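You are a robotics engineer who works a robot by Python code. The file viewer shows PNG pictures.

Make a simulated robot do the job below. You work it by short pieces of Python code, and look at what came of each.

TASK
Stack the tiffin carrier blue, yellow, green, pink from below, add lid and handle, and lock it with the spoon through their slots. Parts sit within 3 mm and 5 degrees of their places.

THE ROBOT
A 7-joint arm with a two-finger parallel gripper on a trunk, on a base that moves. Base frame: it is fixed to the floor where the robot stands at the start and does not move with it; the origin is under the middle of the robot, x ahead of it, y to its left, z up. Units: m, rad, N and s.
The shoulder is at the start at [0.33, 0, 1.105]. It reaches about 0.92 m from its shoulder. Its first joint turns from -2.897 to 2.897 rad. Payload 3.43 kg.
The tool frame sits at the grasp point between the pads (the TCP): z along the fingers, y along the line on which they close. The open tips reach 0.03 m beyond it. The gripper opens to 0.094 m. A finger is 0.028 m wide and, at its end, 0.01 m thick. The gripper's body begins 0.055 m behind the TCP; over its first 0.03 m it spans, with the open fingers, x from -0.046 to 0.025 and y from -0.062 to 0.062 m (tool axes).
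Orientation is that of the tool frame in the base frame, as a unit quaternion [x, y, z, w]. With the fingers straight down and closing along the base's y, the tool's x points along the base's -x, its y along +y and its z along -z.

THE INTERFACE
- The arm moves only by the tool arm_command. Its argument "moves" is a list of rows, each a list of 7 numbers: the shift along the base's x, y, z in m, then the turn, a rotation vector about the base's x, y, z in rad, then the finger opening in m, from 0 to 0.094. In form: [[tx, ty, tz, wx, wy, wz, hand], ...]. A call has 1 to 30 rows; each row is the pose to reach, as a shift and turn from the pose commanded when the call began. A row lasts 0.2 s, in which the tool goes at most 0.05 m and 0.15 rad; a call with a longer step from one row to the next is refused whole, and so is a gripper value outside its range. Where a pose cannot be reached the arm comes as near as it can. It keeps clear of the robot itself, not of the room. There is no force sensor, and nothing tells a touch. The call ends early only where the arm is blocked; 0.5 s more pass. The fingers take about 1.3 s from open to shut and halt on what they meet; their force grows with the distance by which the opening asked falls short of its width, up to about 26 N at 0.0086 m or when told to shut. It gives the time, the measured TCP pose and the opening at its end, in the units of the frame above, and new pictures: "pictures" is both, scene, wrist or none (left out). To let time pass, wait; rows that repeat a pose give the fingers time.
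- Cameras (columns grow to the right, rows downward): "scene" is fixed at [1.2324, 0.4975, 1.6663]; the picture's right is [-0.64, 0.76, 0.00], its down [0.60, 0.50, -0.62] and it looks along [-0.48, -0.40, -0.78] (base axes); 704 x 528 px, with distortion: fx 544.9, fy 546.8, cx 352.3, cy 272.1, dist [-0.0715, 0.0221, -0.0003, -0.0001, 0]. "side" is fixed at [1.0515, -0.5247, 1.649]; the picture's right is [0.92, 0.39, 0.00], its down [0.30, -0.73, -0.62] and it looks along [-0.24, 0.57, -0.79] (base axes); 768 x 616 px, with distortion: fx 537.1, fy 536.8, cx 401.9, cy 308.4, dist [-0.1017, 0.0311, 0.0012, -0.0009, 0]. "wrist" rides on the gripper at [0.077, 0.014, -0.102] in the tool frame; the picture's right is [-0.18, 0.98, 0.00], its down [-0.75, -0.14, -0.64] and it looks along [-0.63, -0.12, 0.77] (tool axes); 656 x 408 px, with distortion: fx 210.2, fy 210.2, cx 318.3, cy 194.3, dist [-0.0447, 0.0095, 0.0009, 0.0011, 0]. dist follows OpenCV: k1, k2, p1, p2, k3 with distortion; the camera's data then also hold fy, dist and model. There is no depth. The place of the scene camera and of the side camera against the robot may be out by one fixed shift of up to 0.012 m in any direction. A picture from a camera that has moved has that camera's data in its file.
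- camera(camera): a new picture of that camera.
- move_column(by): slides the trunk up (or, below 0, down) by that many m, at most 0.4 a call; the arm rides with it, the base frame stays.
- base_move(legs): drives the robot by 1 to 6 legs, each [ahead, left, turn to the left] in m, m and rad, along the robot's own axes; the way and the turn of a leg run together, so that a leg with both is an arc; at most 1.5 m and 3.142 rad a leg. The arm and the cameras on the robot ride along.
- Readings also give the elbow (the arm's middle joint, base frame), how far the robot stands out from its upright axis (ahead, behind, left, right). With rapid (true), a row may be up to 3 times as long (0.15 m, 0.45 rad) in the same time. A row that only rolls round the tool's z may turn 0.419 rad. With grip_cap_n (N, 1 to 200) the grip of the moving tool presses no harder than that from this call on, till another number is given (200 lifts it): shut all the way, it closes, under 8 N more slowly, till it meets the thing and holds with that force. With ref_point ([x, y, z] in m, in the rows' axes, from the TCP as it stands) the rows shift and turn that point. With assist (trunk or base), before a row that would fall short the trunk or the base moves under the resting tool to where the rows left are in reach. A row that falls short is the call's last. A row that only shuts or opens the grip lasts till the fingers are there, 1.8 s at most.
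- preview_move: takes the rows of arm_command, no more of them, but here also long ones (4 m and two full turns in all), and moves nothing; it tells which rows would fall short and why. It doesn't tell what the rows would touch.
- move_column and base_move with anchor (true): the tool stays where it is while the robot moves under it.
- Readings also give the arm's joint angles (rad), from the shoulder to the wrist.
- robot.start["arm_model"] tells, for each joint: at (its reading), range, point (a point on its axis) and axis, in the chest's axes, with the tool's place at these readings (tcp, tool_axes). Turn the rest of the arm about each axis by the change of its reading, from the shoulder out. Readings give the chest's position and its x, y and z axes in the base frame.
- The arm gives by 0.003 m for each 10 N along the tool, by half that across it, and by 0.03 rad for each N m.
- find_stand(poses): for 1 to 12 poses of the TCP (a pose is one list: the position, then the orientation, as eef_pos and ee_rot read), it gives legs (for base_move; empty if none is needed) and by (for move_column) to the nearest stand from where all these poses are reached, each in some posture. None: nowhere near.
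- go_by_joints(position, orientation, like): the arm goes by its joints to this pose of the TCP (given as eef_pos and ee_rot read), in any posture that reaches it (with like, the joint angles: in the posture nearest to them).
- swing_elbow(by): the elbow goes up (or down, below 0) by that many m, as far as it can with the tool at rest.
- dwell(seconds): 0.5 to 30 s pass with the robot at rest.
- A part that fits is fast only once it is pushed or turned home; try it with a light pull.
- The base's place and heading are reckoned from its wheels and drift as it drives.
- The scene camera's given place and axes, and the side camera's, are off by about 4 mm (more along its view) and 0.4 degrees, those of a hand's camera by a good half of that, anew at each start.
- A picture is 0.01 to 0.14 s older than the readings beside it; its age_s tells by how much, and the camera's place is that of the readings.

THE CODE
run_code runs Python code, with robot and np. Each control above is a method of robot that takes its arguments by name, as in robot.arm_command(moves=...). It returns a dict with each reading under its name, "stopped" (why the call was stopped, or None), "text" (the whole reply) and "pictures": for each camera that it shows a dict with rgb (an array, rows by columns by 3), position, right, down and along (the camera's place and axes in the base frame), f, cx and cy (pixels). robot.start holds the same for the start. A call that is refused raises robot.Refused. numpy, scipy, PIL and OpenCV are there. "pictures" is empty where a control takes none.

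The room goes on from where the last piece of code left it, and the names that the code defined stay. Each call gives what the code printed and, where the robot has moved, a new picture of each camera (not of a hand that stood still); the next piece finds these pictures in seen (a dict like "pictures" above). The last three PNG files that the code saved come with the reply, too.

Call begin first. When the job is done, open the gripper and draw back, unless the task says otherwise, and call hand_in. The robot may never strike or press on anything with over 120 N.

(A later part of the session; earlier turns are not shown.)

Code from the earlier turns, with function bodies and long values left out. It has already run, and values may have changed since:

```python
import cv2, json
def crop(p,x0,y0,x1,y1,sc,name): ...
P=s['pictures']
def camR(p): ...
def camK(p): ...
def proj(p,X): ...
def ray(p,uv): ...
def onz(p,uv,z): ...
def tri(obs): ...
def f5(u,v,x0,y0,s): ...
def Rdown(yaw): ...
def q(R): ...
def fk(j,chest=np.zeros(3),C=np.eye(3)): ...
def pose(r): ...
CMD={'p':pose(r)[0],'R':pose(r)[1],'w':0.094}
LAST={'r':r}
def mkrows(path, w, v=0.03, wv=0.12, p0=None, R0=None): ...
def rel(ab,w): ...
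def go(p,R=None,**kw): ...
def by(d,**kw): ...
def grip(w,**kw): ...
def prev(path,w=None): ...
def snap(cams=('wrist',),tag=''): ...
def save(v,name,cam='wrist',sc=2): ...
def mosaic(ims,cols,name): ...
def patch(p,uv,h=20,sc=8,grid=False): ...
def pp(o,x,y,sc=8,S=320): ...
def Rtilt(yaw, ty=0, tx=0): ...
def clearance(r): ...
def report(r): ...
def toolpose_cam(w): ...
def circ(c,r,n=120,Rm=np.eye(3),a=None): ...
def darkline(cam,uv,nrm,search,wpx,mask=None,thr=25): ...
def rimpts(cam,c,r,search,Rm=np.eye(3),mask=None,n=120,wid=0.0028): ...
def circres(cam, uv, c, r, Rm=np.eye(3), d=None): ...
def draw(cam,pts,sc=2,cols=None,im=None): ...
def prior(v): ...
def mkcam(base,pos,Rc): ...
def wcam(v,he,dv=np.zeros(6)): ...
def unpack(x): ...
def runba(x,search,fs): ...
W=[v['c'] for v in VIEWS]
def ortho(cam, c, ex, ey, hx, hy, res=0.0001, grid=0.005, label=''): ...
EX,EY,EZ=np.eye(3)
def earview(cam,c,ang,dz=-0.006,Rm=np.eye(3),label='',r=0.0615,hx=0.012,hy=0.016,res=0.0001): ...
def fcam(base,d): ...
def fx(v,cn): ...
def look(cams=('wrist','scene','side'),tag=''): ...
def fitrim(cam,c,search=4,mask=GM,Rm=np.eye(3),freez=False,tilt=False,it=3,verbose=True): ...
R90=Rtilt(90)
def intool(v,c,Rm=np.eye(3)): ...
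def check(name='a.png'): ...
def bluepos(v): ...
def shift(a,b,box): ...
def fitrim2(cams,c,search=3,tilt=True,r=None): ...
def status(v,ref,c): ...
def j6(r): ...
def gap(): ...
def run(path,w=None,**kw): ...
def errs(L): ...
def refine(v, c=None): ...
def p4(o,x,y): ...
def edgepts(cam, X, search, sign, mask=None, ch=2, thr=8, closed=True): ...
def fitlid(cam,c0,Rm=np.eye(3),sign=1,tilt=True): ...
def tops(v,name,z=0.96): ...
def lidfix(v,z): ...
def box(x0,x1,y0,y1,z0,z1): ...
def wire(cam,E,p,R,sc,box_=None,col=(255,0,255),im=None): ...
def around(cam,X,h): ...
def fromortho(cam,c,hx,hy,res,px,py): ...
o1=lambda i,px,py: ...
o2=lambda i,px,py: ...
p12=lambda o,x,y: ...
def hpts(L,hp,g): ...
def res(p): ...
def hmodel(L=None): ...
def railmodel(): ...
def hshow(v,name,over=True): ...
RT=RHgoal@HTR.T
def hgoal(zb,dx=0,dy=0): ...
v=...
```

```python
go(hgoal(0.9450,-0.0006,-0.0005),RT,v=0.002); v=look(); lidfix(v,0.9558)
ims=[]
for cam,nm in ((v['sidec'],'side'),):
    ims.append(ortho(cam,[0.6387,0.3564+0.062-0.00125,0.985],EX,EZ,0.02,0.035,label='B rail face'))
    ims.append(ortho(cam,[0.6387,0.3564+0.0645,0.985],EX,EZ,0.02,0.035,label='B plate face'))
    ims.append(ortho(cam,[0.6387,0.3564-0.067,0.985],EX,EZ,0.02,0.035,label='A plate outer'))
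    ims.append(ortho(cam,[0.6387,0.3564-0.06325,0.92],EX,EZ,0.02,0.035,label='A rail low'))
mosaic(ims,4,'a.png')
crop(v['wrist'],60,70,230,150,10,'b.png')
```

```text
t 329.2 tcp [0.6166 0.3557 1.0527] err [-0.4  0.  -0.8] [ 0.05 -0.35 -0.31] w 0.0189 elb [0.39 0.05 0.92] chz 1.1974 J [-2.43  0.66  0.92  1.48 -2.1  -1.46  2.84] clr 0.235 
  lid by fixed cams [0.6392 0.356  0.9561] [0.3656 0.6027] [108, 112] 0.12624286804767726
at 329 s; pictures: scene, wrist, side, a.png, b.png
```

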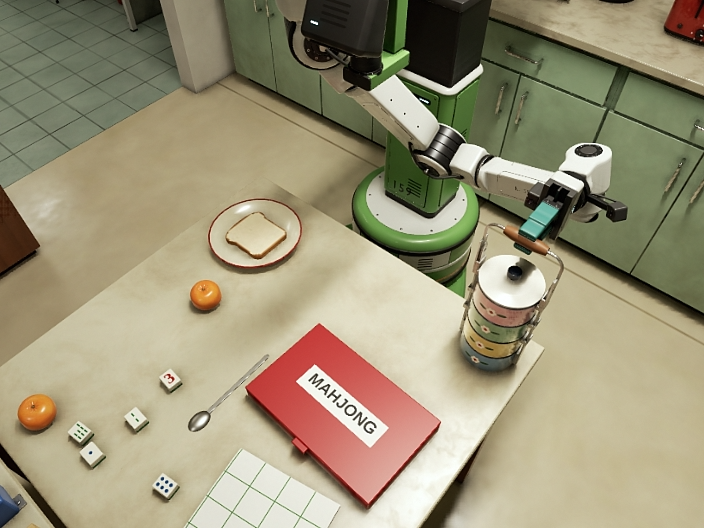

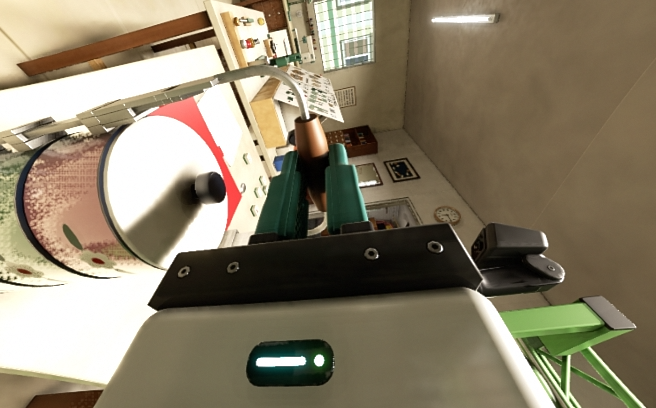

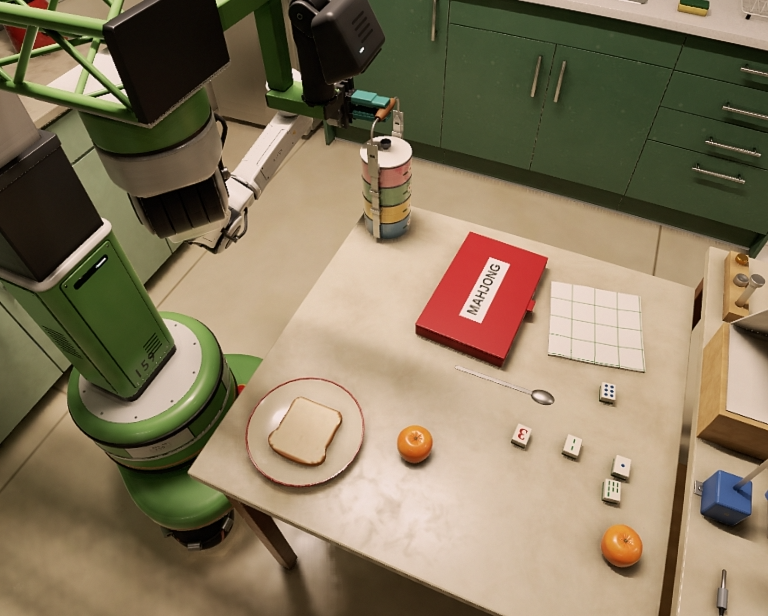

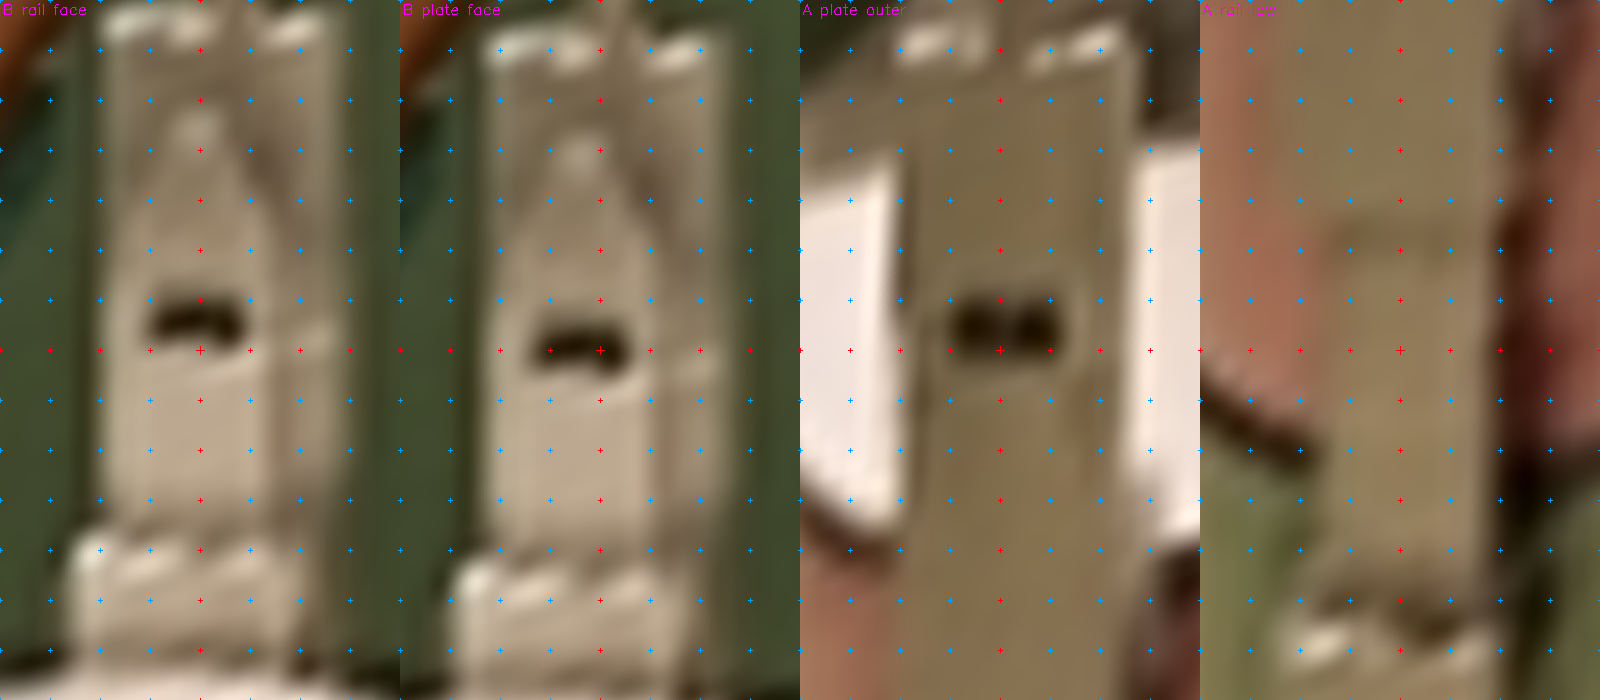

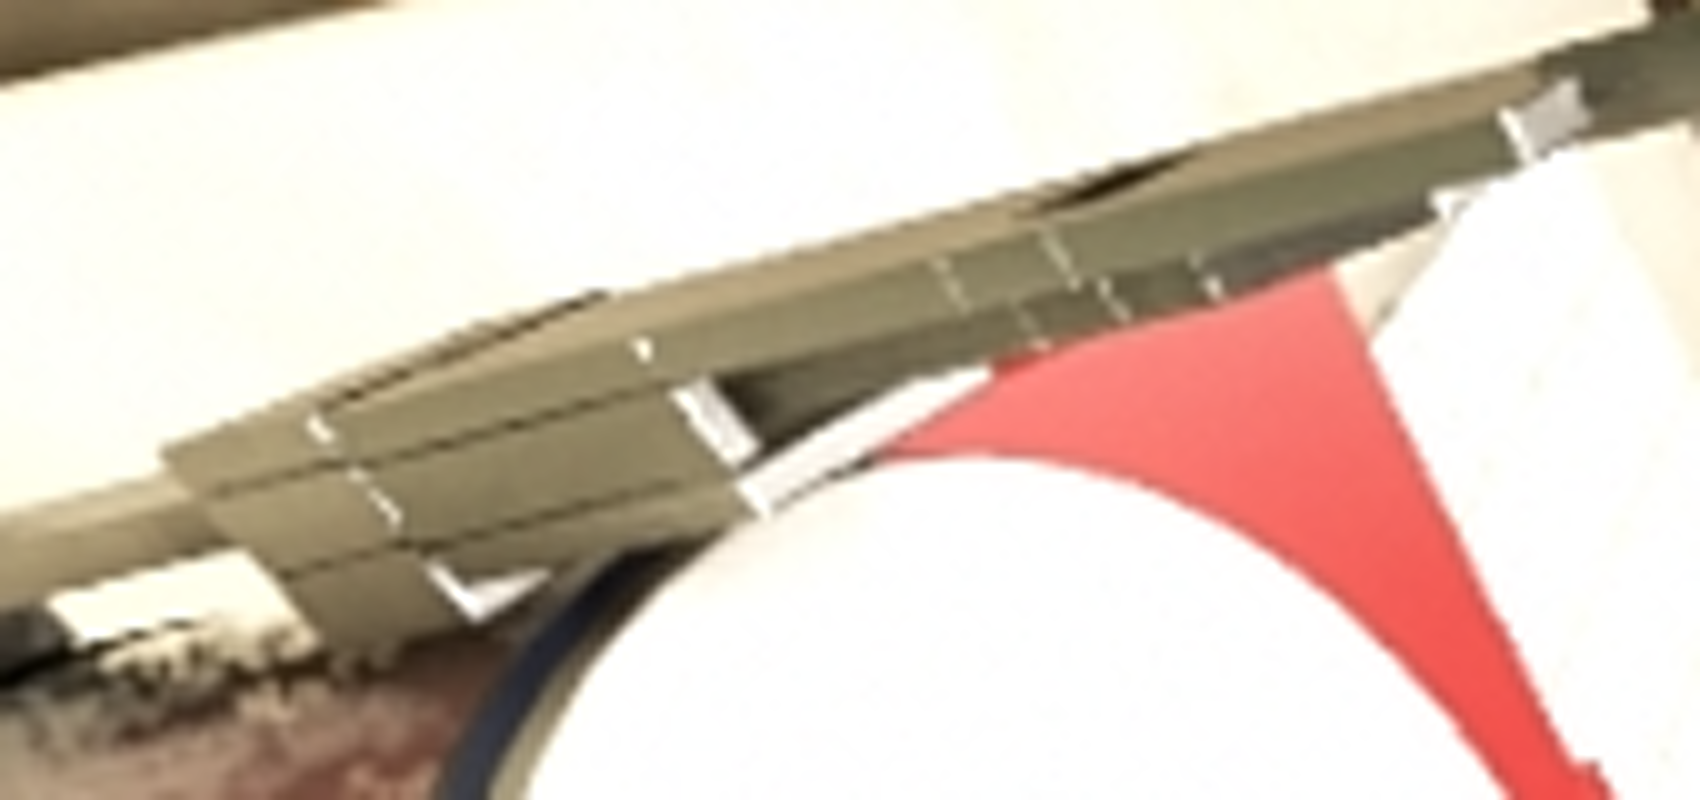

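```python
grip(0.045,hold=2)
by([-0.07,0,0],v=0.012)
by([0,0,0.08],v=0.02)
v=look()
mosaic([patch(v['scene'],proj(v['scenec'],[0.6394,0.3566,1.0])[0],60,6),patch(v['side'],proj(v['sidec'],[0.6394,0.3566,1.0])[0],45,8)],2,'a.png')
r=robot.move_column(by=0.11,anchor=True); LAST['r']=r; report(r)
```

```text
t 330.3 tcp [0.6164 0.3557 1.0532] err [-0.6  0.  -0.3] [ 0.11 -0.18 -0.36] w 0.0446 elb [0.4  0.05 0.92] chz 1.1975 J [-2.43  0.66  0.91  1.48 -2.1  -1.46  2.83] clr 0.235 
t 332.4 tcp [0.5457 0.3561 1.0525] err [-1.3  0.4 -1. ] [ 0.11 -0.07 -0.25] w 0.0446 elb [0.38 0.05 0.93] chz 1.1973 J [-2.47  0.69  0.82  1.38 -2.12 -1.62  2.86] clr 0.294 
t 334.3 tcp [0.5459 0.356  1.1346] err [-1.1  0.3  1.1] [-0.   -0.07 -0.36] w 0.0446 elb [0.36 0.07 0.96] chz 1.1972 J [-2.45  0.8   0.79  1.46 -2.19 -1.55  2.7 ] clr 0.304 
t 336.6 tcp [0.5465 0.3559 1.133 ] err [-0.5  0.2 -0.5] [-0.   -0.07 -0.36] w 0.0446 elb [0.38 0.04 1.03] chz 1.3069 J [-2.48  0.66  0.85  1.34 -2.1  -1.64  2.93] clr 0.298
at 337 s; pictures: scene, wrist, side, a.png
```

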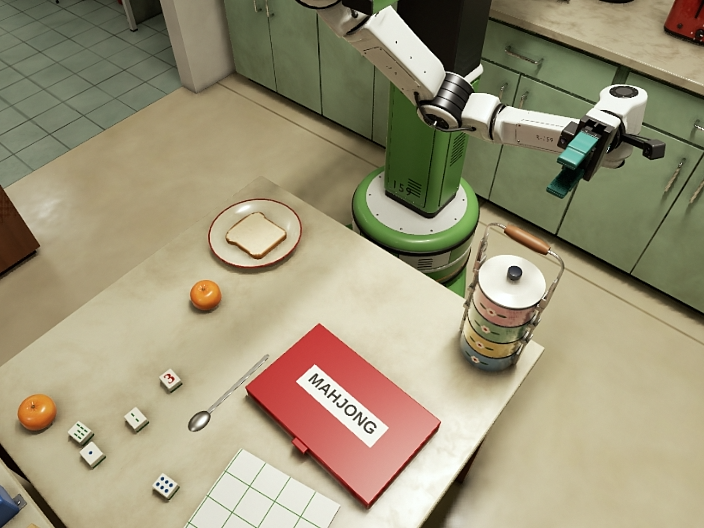

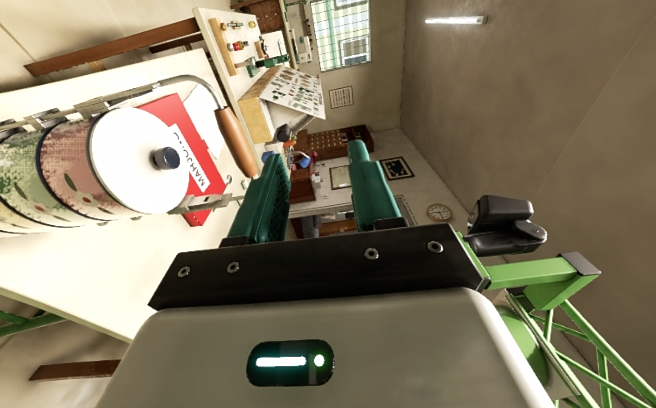

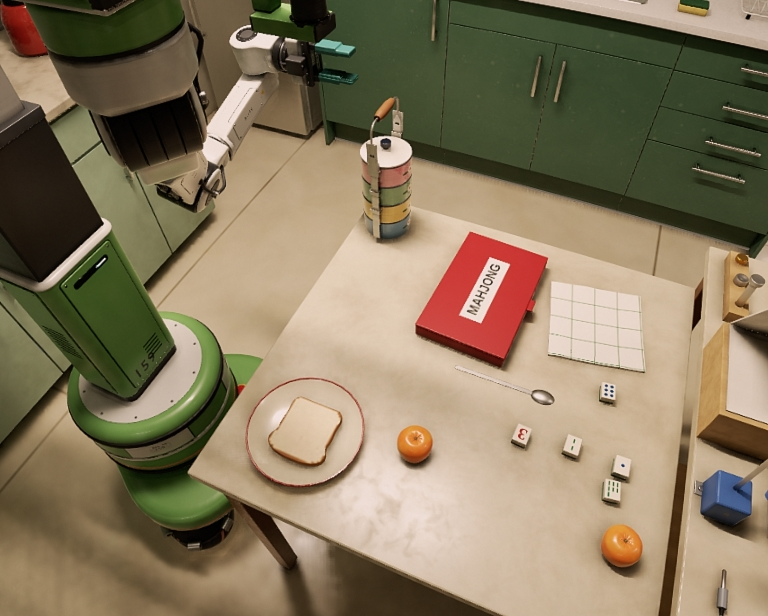

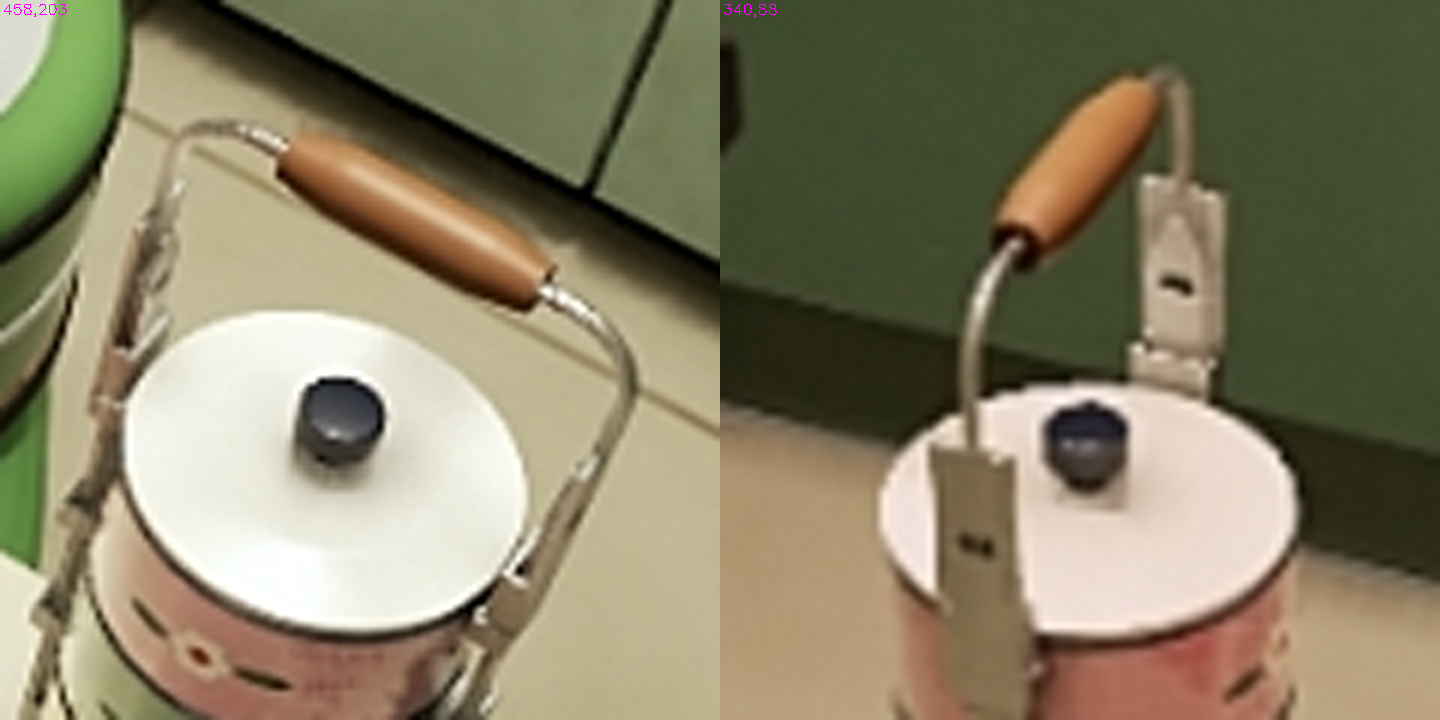

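```python
RAILS=[np.array([0.639,0.291,1.05]),np.array([0.639,0.33,1.066]),np.array([0.639,0.38,1.066]),np.array([0.639,0.422,1.05])]
run([([0.55,0.356,1.15],Rtilt(90,0,-45))],wv=0.1)
run([([0.56,0.356,1.15],R90)],wv=0.1)
run([([0.80,0.356,1.15],R90)])
run([([0.87,0.30,1.08],R90)])
run([([0.95,0.18,1.0],R90)])
```

```text
t 339.3 tcp [0.5481 0.3569 1.1508] err [-1.9  0.9  0.8] [-0.01 -0.15 -0.18] w 0.0446 elb [0.31 0.08 1.13] chz 1.3059 J [-2.52  1.02  1.    1.54 -1.69 -1.72  2.64] clr 0.323 
t 341.7 tcp [0.5589 0.3559 1.1497] err [-1.1 -0.1 -0.3] [-0.24 -0.08 -0.16] w 0.0446 elb [0.31 0.15 1.29] chz 1.3124 J [-2.4   1.49  1.37  1.63 -1.51 -1.77  2.36] clr 0.300 
t 344.1 tcp [0.7973 0.3557 1.1502] err [-2.7 -0.3  0.2] [-0.32  0.    0.  ] w 0.0446 elb [0.49 0.24 1.31] chz 1.3238 J [-1.86  1.53  1.42  1.41 -1.51 -1.71  2.03] clr 0.267 
t 345.9 tcp [0.869  0.2997 1.0803] err [-1.  -0.3  0.3] [-0.32  0.    0.  ] w 0.0446 elb [0.54 0.24 1.27] chz 1.3251 J [-1.72  1.42  1.5   1.46 -1.42 -1.63  1.84] clr 0.209 
t 347.9 tcp [0.9499 0.1797 1.0015] err [-0.1 -0.3  1.5] [-0.24 -0.08  0.  ] w 0.0446 elb [0.62 0.23 1.22] chz 1.3218 J [-1.51  1.3   1.58  1.56 -1.3  -1.56  1.52] clr 0.177
at 348 s; pictures: scene, wrist, side
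```

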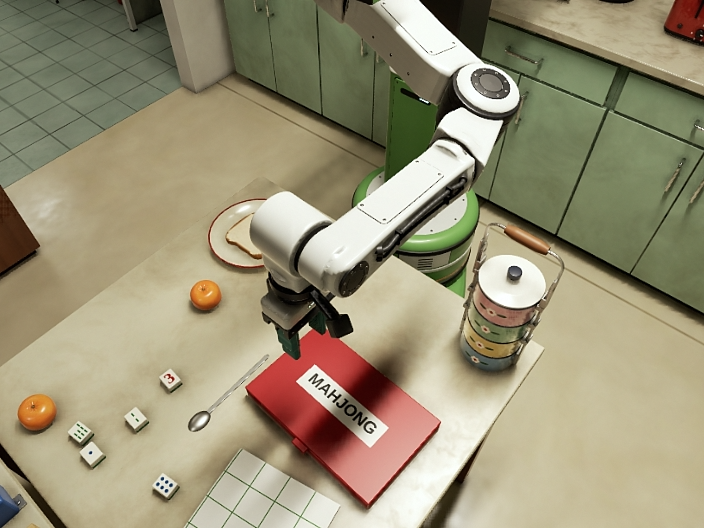

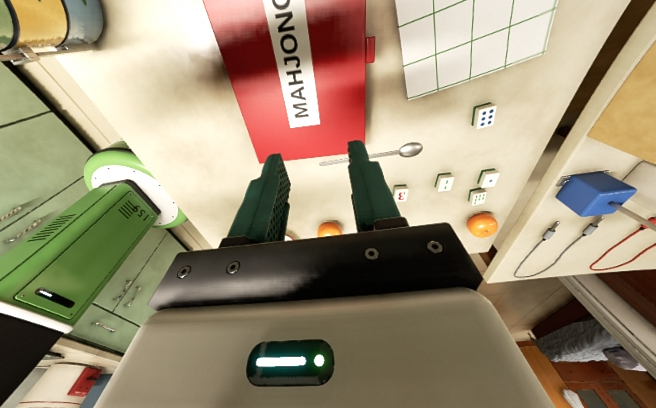

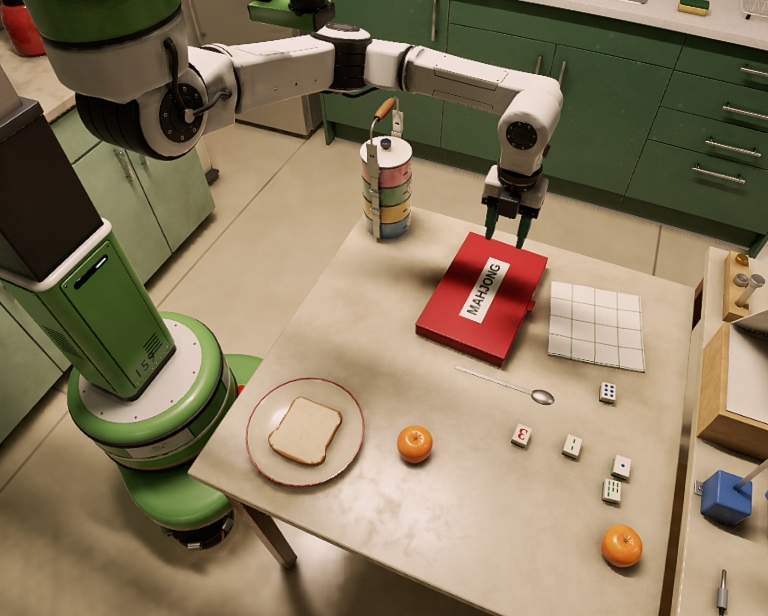

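```python
run([([1.04,0.05,0.92],R90)],w=0.094)
PV=[]
for p,a in [([1.04,0.04,0.82],(90,0,0)),([1.06,0.01,0.80],(90,0,0)),([1.06,0.05,0.815],(90,-30,0)),([1.07,0.035,0.815],(135,0,0)),([1.08,0.035,0.80],(180,0,0)),([1.00,0.035,0.80],(180,0,0))]:
    try:
        go(p,Rtilt(*a)); PV.append(look(tag='spoon'))
    except RuntimeError as e: print(e)
    if clearance(LAST['r'])<0.15: break
mosaic([v['wrist']['rgb'] for v in PV],3,'a.png')
mosaic([ortho(v['c'],[1.025,0.038,0.745],EX,EY,0.115,0.02,res=0.000125,grid=0.01,label=str(i)) for i,v in enumerate(PV)],1,'b.png')
```

```text
t 350.0 tcp [1.0383 0.0496 0.9206] err [-1.7 -0.4  0.6] [-0.41  0.08 -0.16] w 0.0943 elb [0.73 0.17 1.18] chz 1.3233 J [-1.16  1.17  1.62  1.4  -1.18 -1.46  1.3 ] clr 0.201 
t 351.5 tcp [1.0398 0.04   0.82  ] err [-0.2  0.   0. ] [-0.24  0.24  0.08] w 0.0943 elb [0.74 0.14 1.13] chz 1.3229 J [-1.09  1.03  1.68  1.2  -1.1  -1.3   1.37] clr 0.203 
t 352.4 tcp [1.0592 0.0117 0.8008] err [-0.8  1.7  0.8] [-0.24  0.24  0.08] w 0.0943 elb [0.77 0.11 1.12] chz 1.3229 J [-0.99  1.    1.65  1.11 -1.08 -1.27  1.35] clr 0.232 
t 354.1 tcp [1.0581 0.0505 0.8168] err [-1.9  0.5  1.8] [-0.18  0.14 -0.12] w 0.0943 elb [0.75 0.1  1.1 ] chz 1.3229 J [-1.01  0.91  1.38  0.72 -1.5  -1.37  1.96] clr 0.223 
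t 356.6 tcp [1.0691 0.0355 0.8159] err [-0.9  0.5  0.9] [-0.07 -0.47 -0.03] w 0.0943 elb [0.76 0.11 1.12] chz 1.323 J [-1.    1.    1.57  1.09 -1.05 -1.31  0.64] clr 0.228 
t 358.8 tcp [1.0782 0.0359 0.8016] err [-1.8  0.9  1.6] [-0.   -0.57 -0.11] w 0.0943 elb [0.77 0.1  1.11] chz 1.3243 J [-0.96  0.95  1.48  1.   -0.99 -1.3  -0.09] clr 0.241 
t 360.1 tcp [0.9996 0.0347 0.8011] err [-0.4 -0.3  1.1] [-0.   -0.8  -0.34] w 0.0942 elb [0.69 0.13 1.09] chz 1.3221 J [-1.24  0.9   1.64  1.36 -0.92 -1.37 -0.2 ] clr 0.173
at 360 s; pictures: scene, wrist, side, a.png, b.png
```

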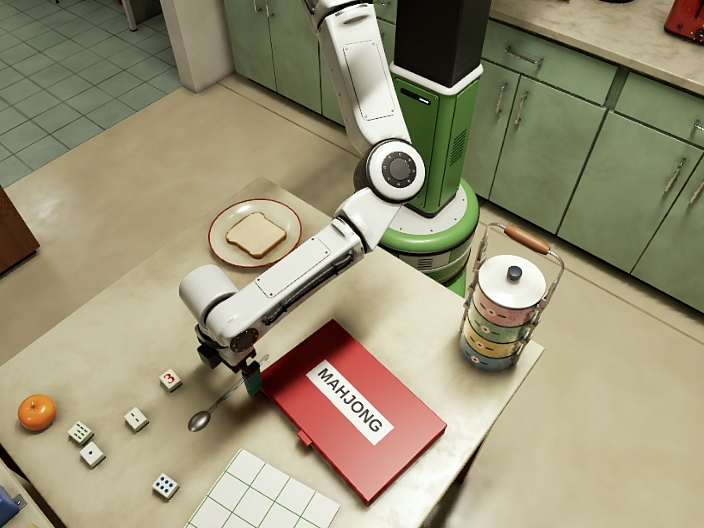

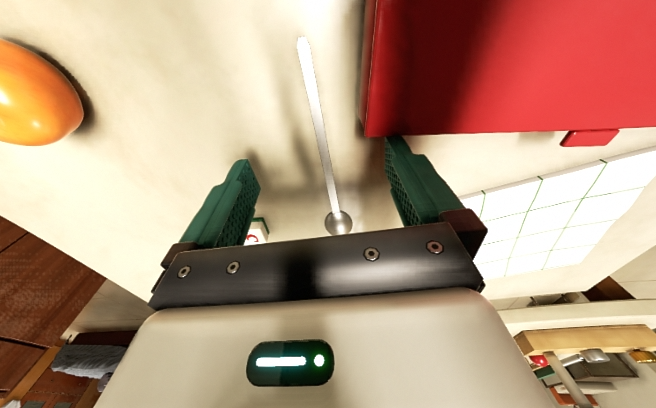

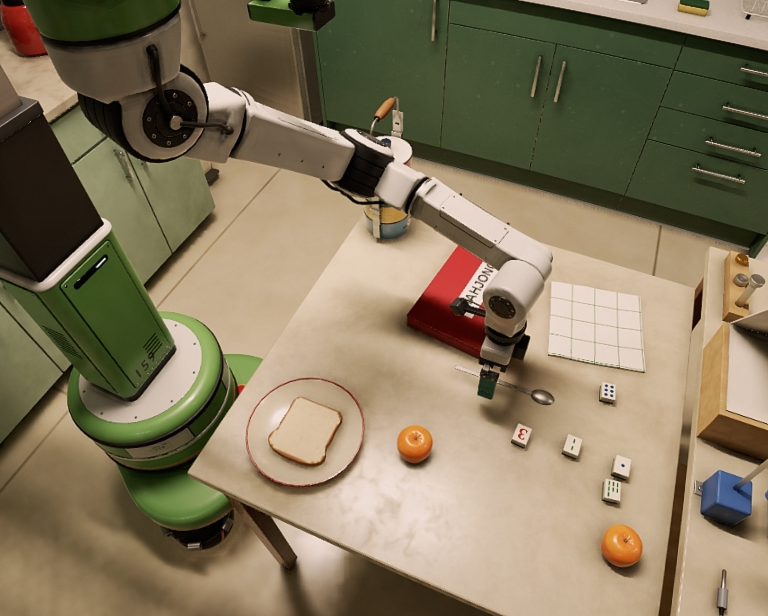

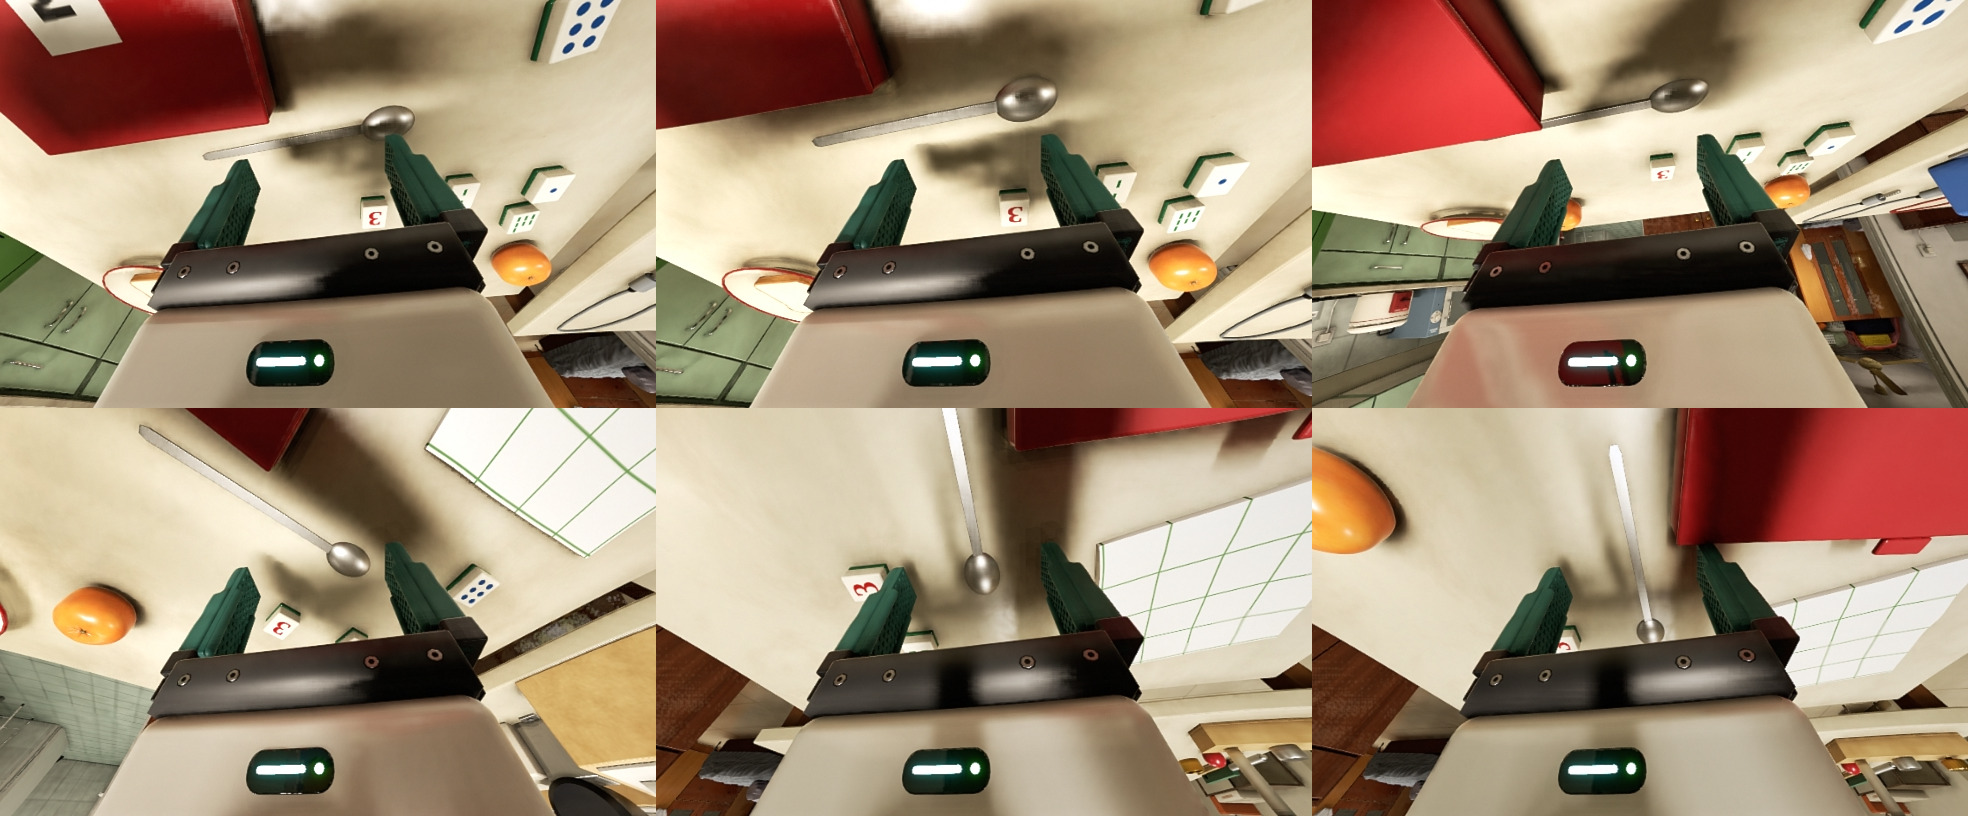

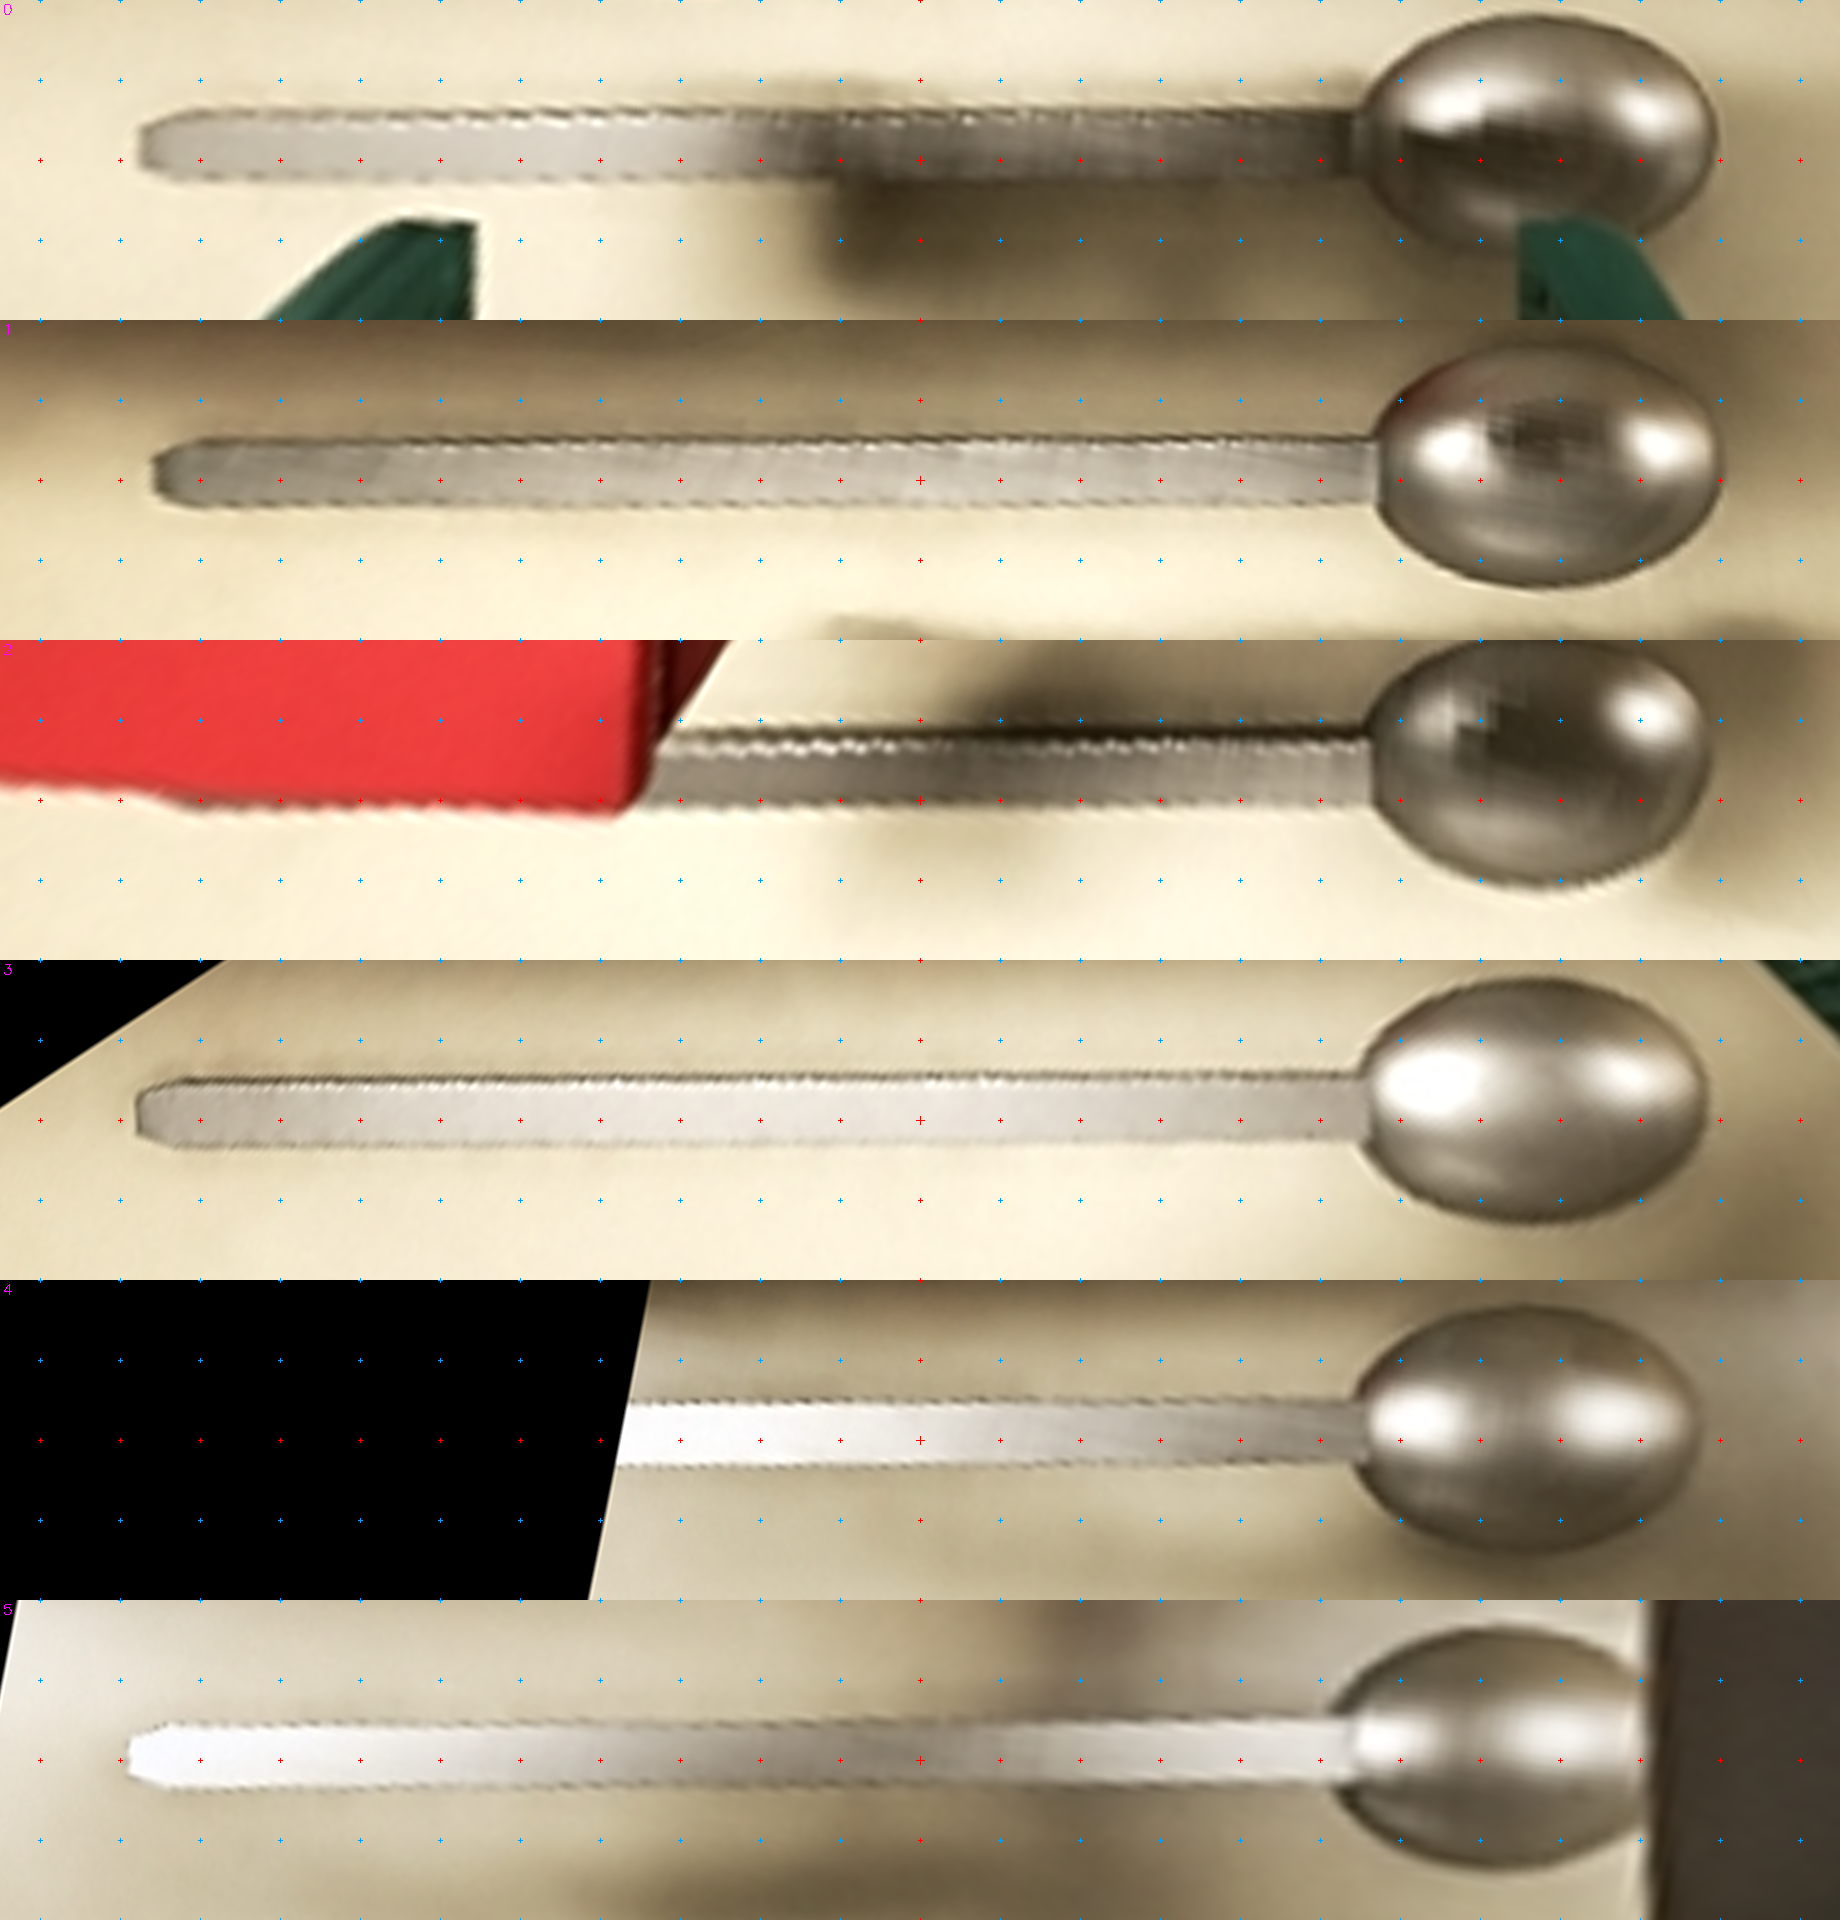

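```python
run([([1.015,0.03,0.803],None),([1.03,0.03,0.86],None)],v=0.012)
go([1.10,-0.05,0.90],Rtilt(180),w=0.03)
v=look()
sc0=fx(P,'scene')
def redquad(cam):
    im=cam['rgb'].astype(int); m=((im[...,0]>120)&(im[...,0]-im[...,1]>70)&(im[...,0]-im[...,2]>70)).astype(np.uint8); return m
def label(cam):
    m=redquad(cam); m[:300]=0; m[:,:230]=0; m[:,455:]=0
    cs,h=cv2.findContours(m,cv2.RETR_CCOMP,cv2.CHAIN_APPROX_NONE)
    c=max([c for c,hh in zip(cs,h[0]) if hh[3]>=0],key=cv2.contourArea)[:,0].astype(float)
    X=onz(cam,c,0.775); (cx,cy),(w_,h_),a=cv2.minAreaRect((X[:,:2]*1000).astype(np.float32)); return cx,cy,w_,h_,a
print(label(sc0),label(v['scenec']))
mosaic([cv2.resize(c['rgb'][300:528,170:470],None,fx=3,fy=3) for c in (sc0,v['scenec'])],2,'a.png')
```

```text
t 362.3 tcp [1.0283 0.029  0.8605] err [-1.7 -1.   0.5] [ 0.11 -0.46 -0.23] w 0.0943 elb [0.72 0.14 1.11] chz 1.3221 J [-1.17  0.97  1.54  1.38 -0.97 -1.48 -0.23] clr 0.184 
t 364.0 tcp [ 1.0991 -0.0523  0.9014] err [-0.9 -2.3  1.4] [ 0.11 -0.34 -0.23] w 0.03 elb [0.8  0.09 1.14] chz 1.3225 J [-0.86  1.03  1.41  1.24 -1.01 -1.53 -0.34] clr 0.272 
(845.72900390625, 354.48486328125, 3.667212963104248, 4.041865348815918, 84.03396606445312) (970.0963745117188, 315.5328063964844, 2.3598592281341553, 2.436599016189575, 85.0279769897461)
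at 364 s; pictures: scene, wrist, side, a.png
```

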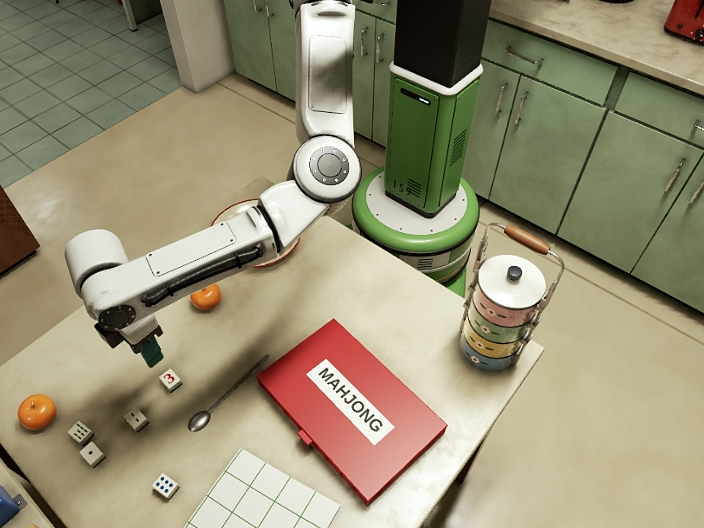

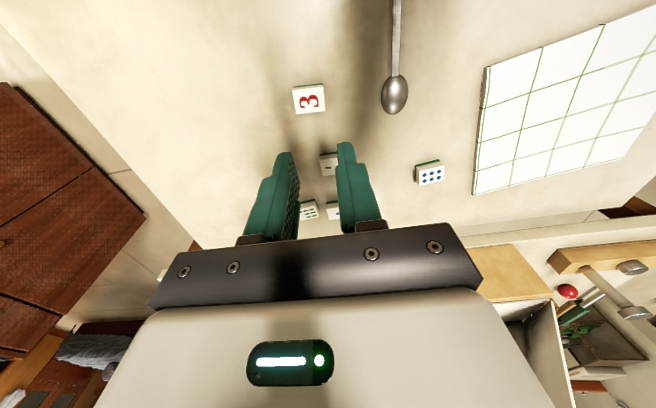

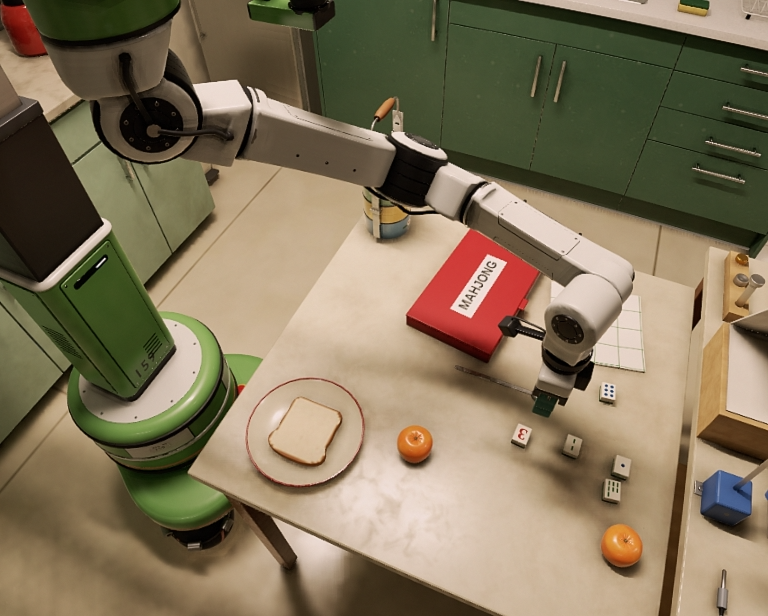

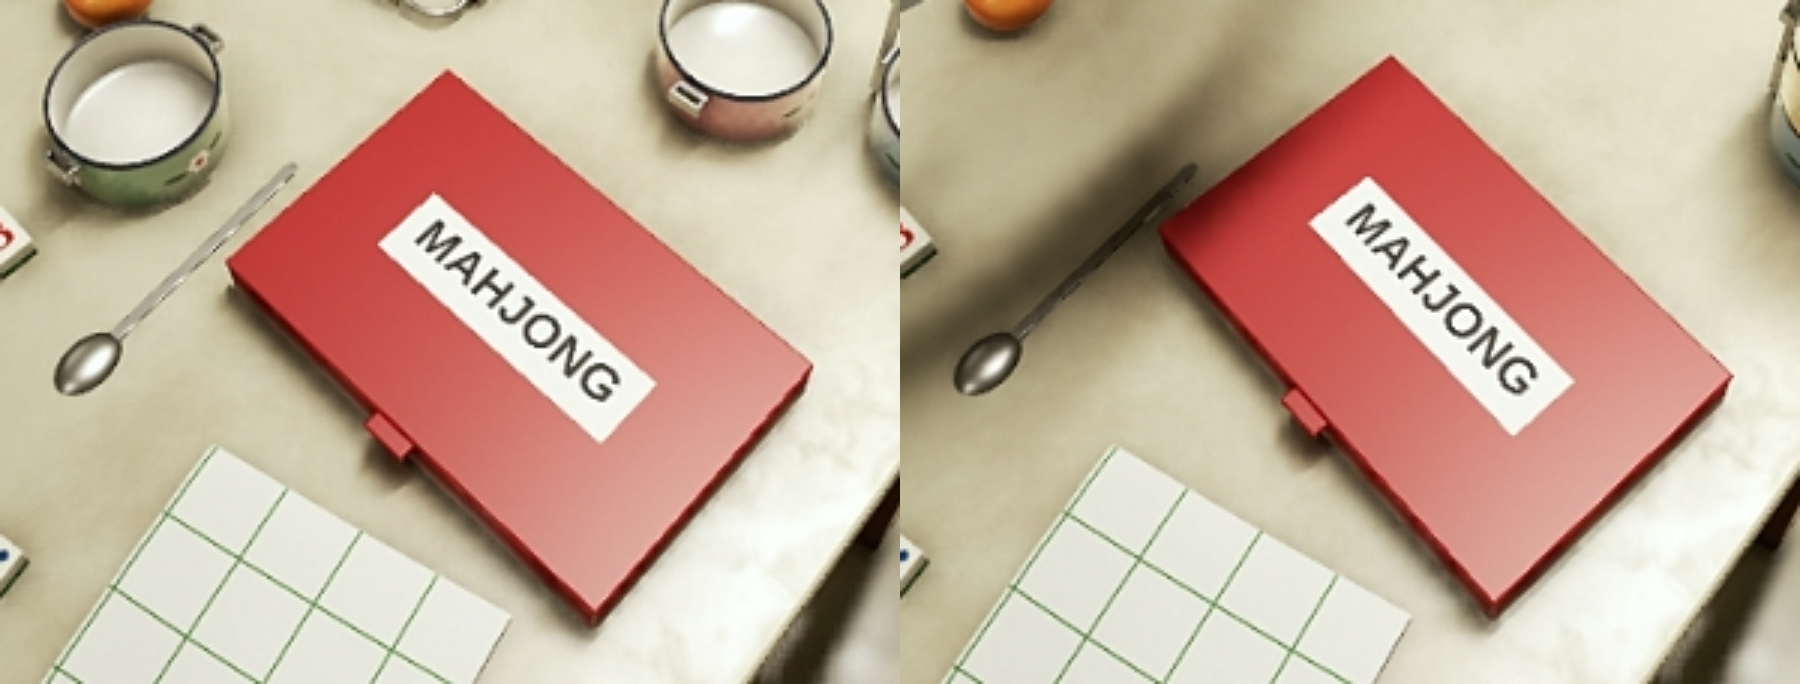

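```python
f3=lambda x,y:(170+((x%900)+.5)/3-.5,300+(y+.5)/3-.5)
a=onz(sc0,[f3(447,69),f3(812,367),f3(598,616),f3(226,264)],0.776); b=onz(sc0,[f3(1391,55),f3(1733,377),f3(1497,606),f3(1160,229)],0.776)
print(a,b,np.linalg.norm(b-a,axis=1),(b-a).mean(0),np.degrees(np.arctan2(*(b[1]-b[0])[1::-1])-np.arctan2(*(a[1]-a[0])[1::-1])))
so=lambda i,x,y:(PV[i]['c'],fromortho(PV[i]['c'],[1.025,0.038,0.745],0.115,0.02,0.000125,x,y%320))
print('tip',tri([so(0,140,148),so(1,153,473),so(3,137,1113),so(5,128,1757)]))
print('neck -y top corner',tri([so(0,1368,178),so(1,1379,503),so(2,1372,803),so(3,1366,1140),so(4,1366,1463),so(5,1352,1781)]))
print('bowl centre',tri([so(0,1538,136),so(1,1548,465),so(2,1540,760),so(3,1532,1100),so(4,1526,1430),so(5,1500,1748)]))
mosaic([ortho(c,[1.025,0.038,0.743],EX,EY,0.115,0.02,res=0.000125,grid=0.01,label=str(i)) for i,c in enumerate([W[13],W[16],W[24],W[25],W[22],W[10]])],1,'b.png')
```

```text
[[0.8232 0.0797 0.776 ]
 [0.8411 0.3782 0.776 ]
 [1.0276 0.3704 0.776 ]
 [1.0122 0.0716 0.776 ]] [[0.7966 0.0945 0.776 ]
 [0.8385 0.3909 0.776 ]
 [1.024  0.3668 0.776 ]
 [0.9826 0.0703 0.776 ]] [0.0304 0.013  0.0051 0.0296] [-0.0156  0.0057  0.    ] -4.603612757883117
tip (array([0.9259, 0.0381, 0.7423]), [array([0.5, 0.1]), array([-0.7,  0.1]), array([0.6, 0. ]), array([-0.2, -0.3])])
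neck -y top corner (array([1.0818, 0.0347, 0.7425]), [array([ 0.5, -0.2]), array([-1. , -0.4]), array([0.2, 0.1]), array([ 0.3, -0. ]), array([-0.2, -0.2]), array([-0.4,  0.2])])
bowl centre (array([1.1036, 0.0388, 0.7403]), [array([0.2, 0.2]), array([-1. , -0.3]), array([ 0.2, -0.7]), array([0. , 0.1]), array([-0.1, -0.1]), array([-0.3,  0.5])])
at 364 s; pictures: b.png
```

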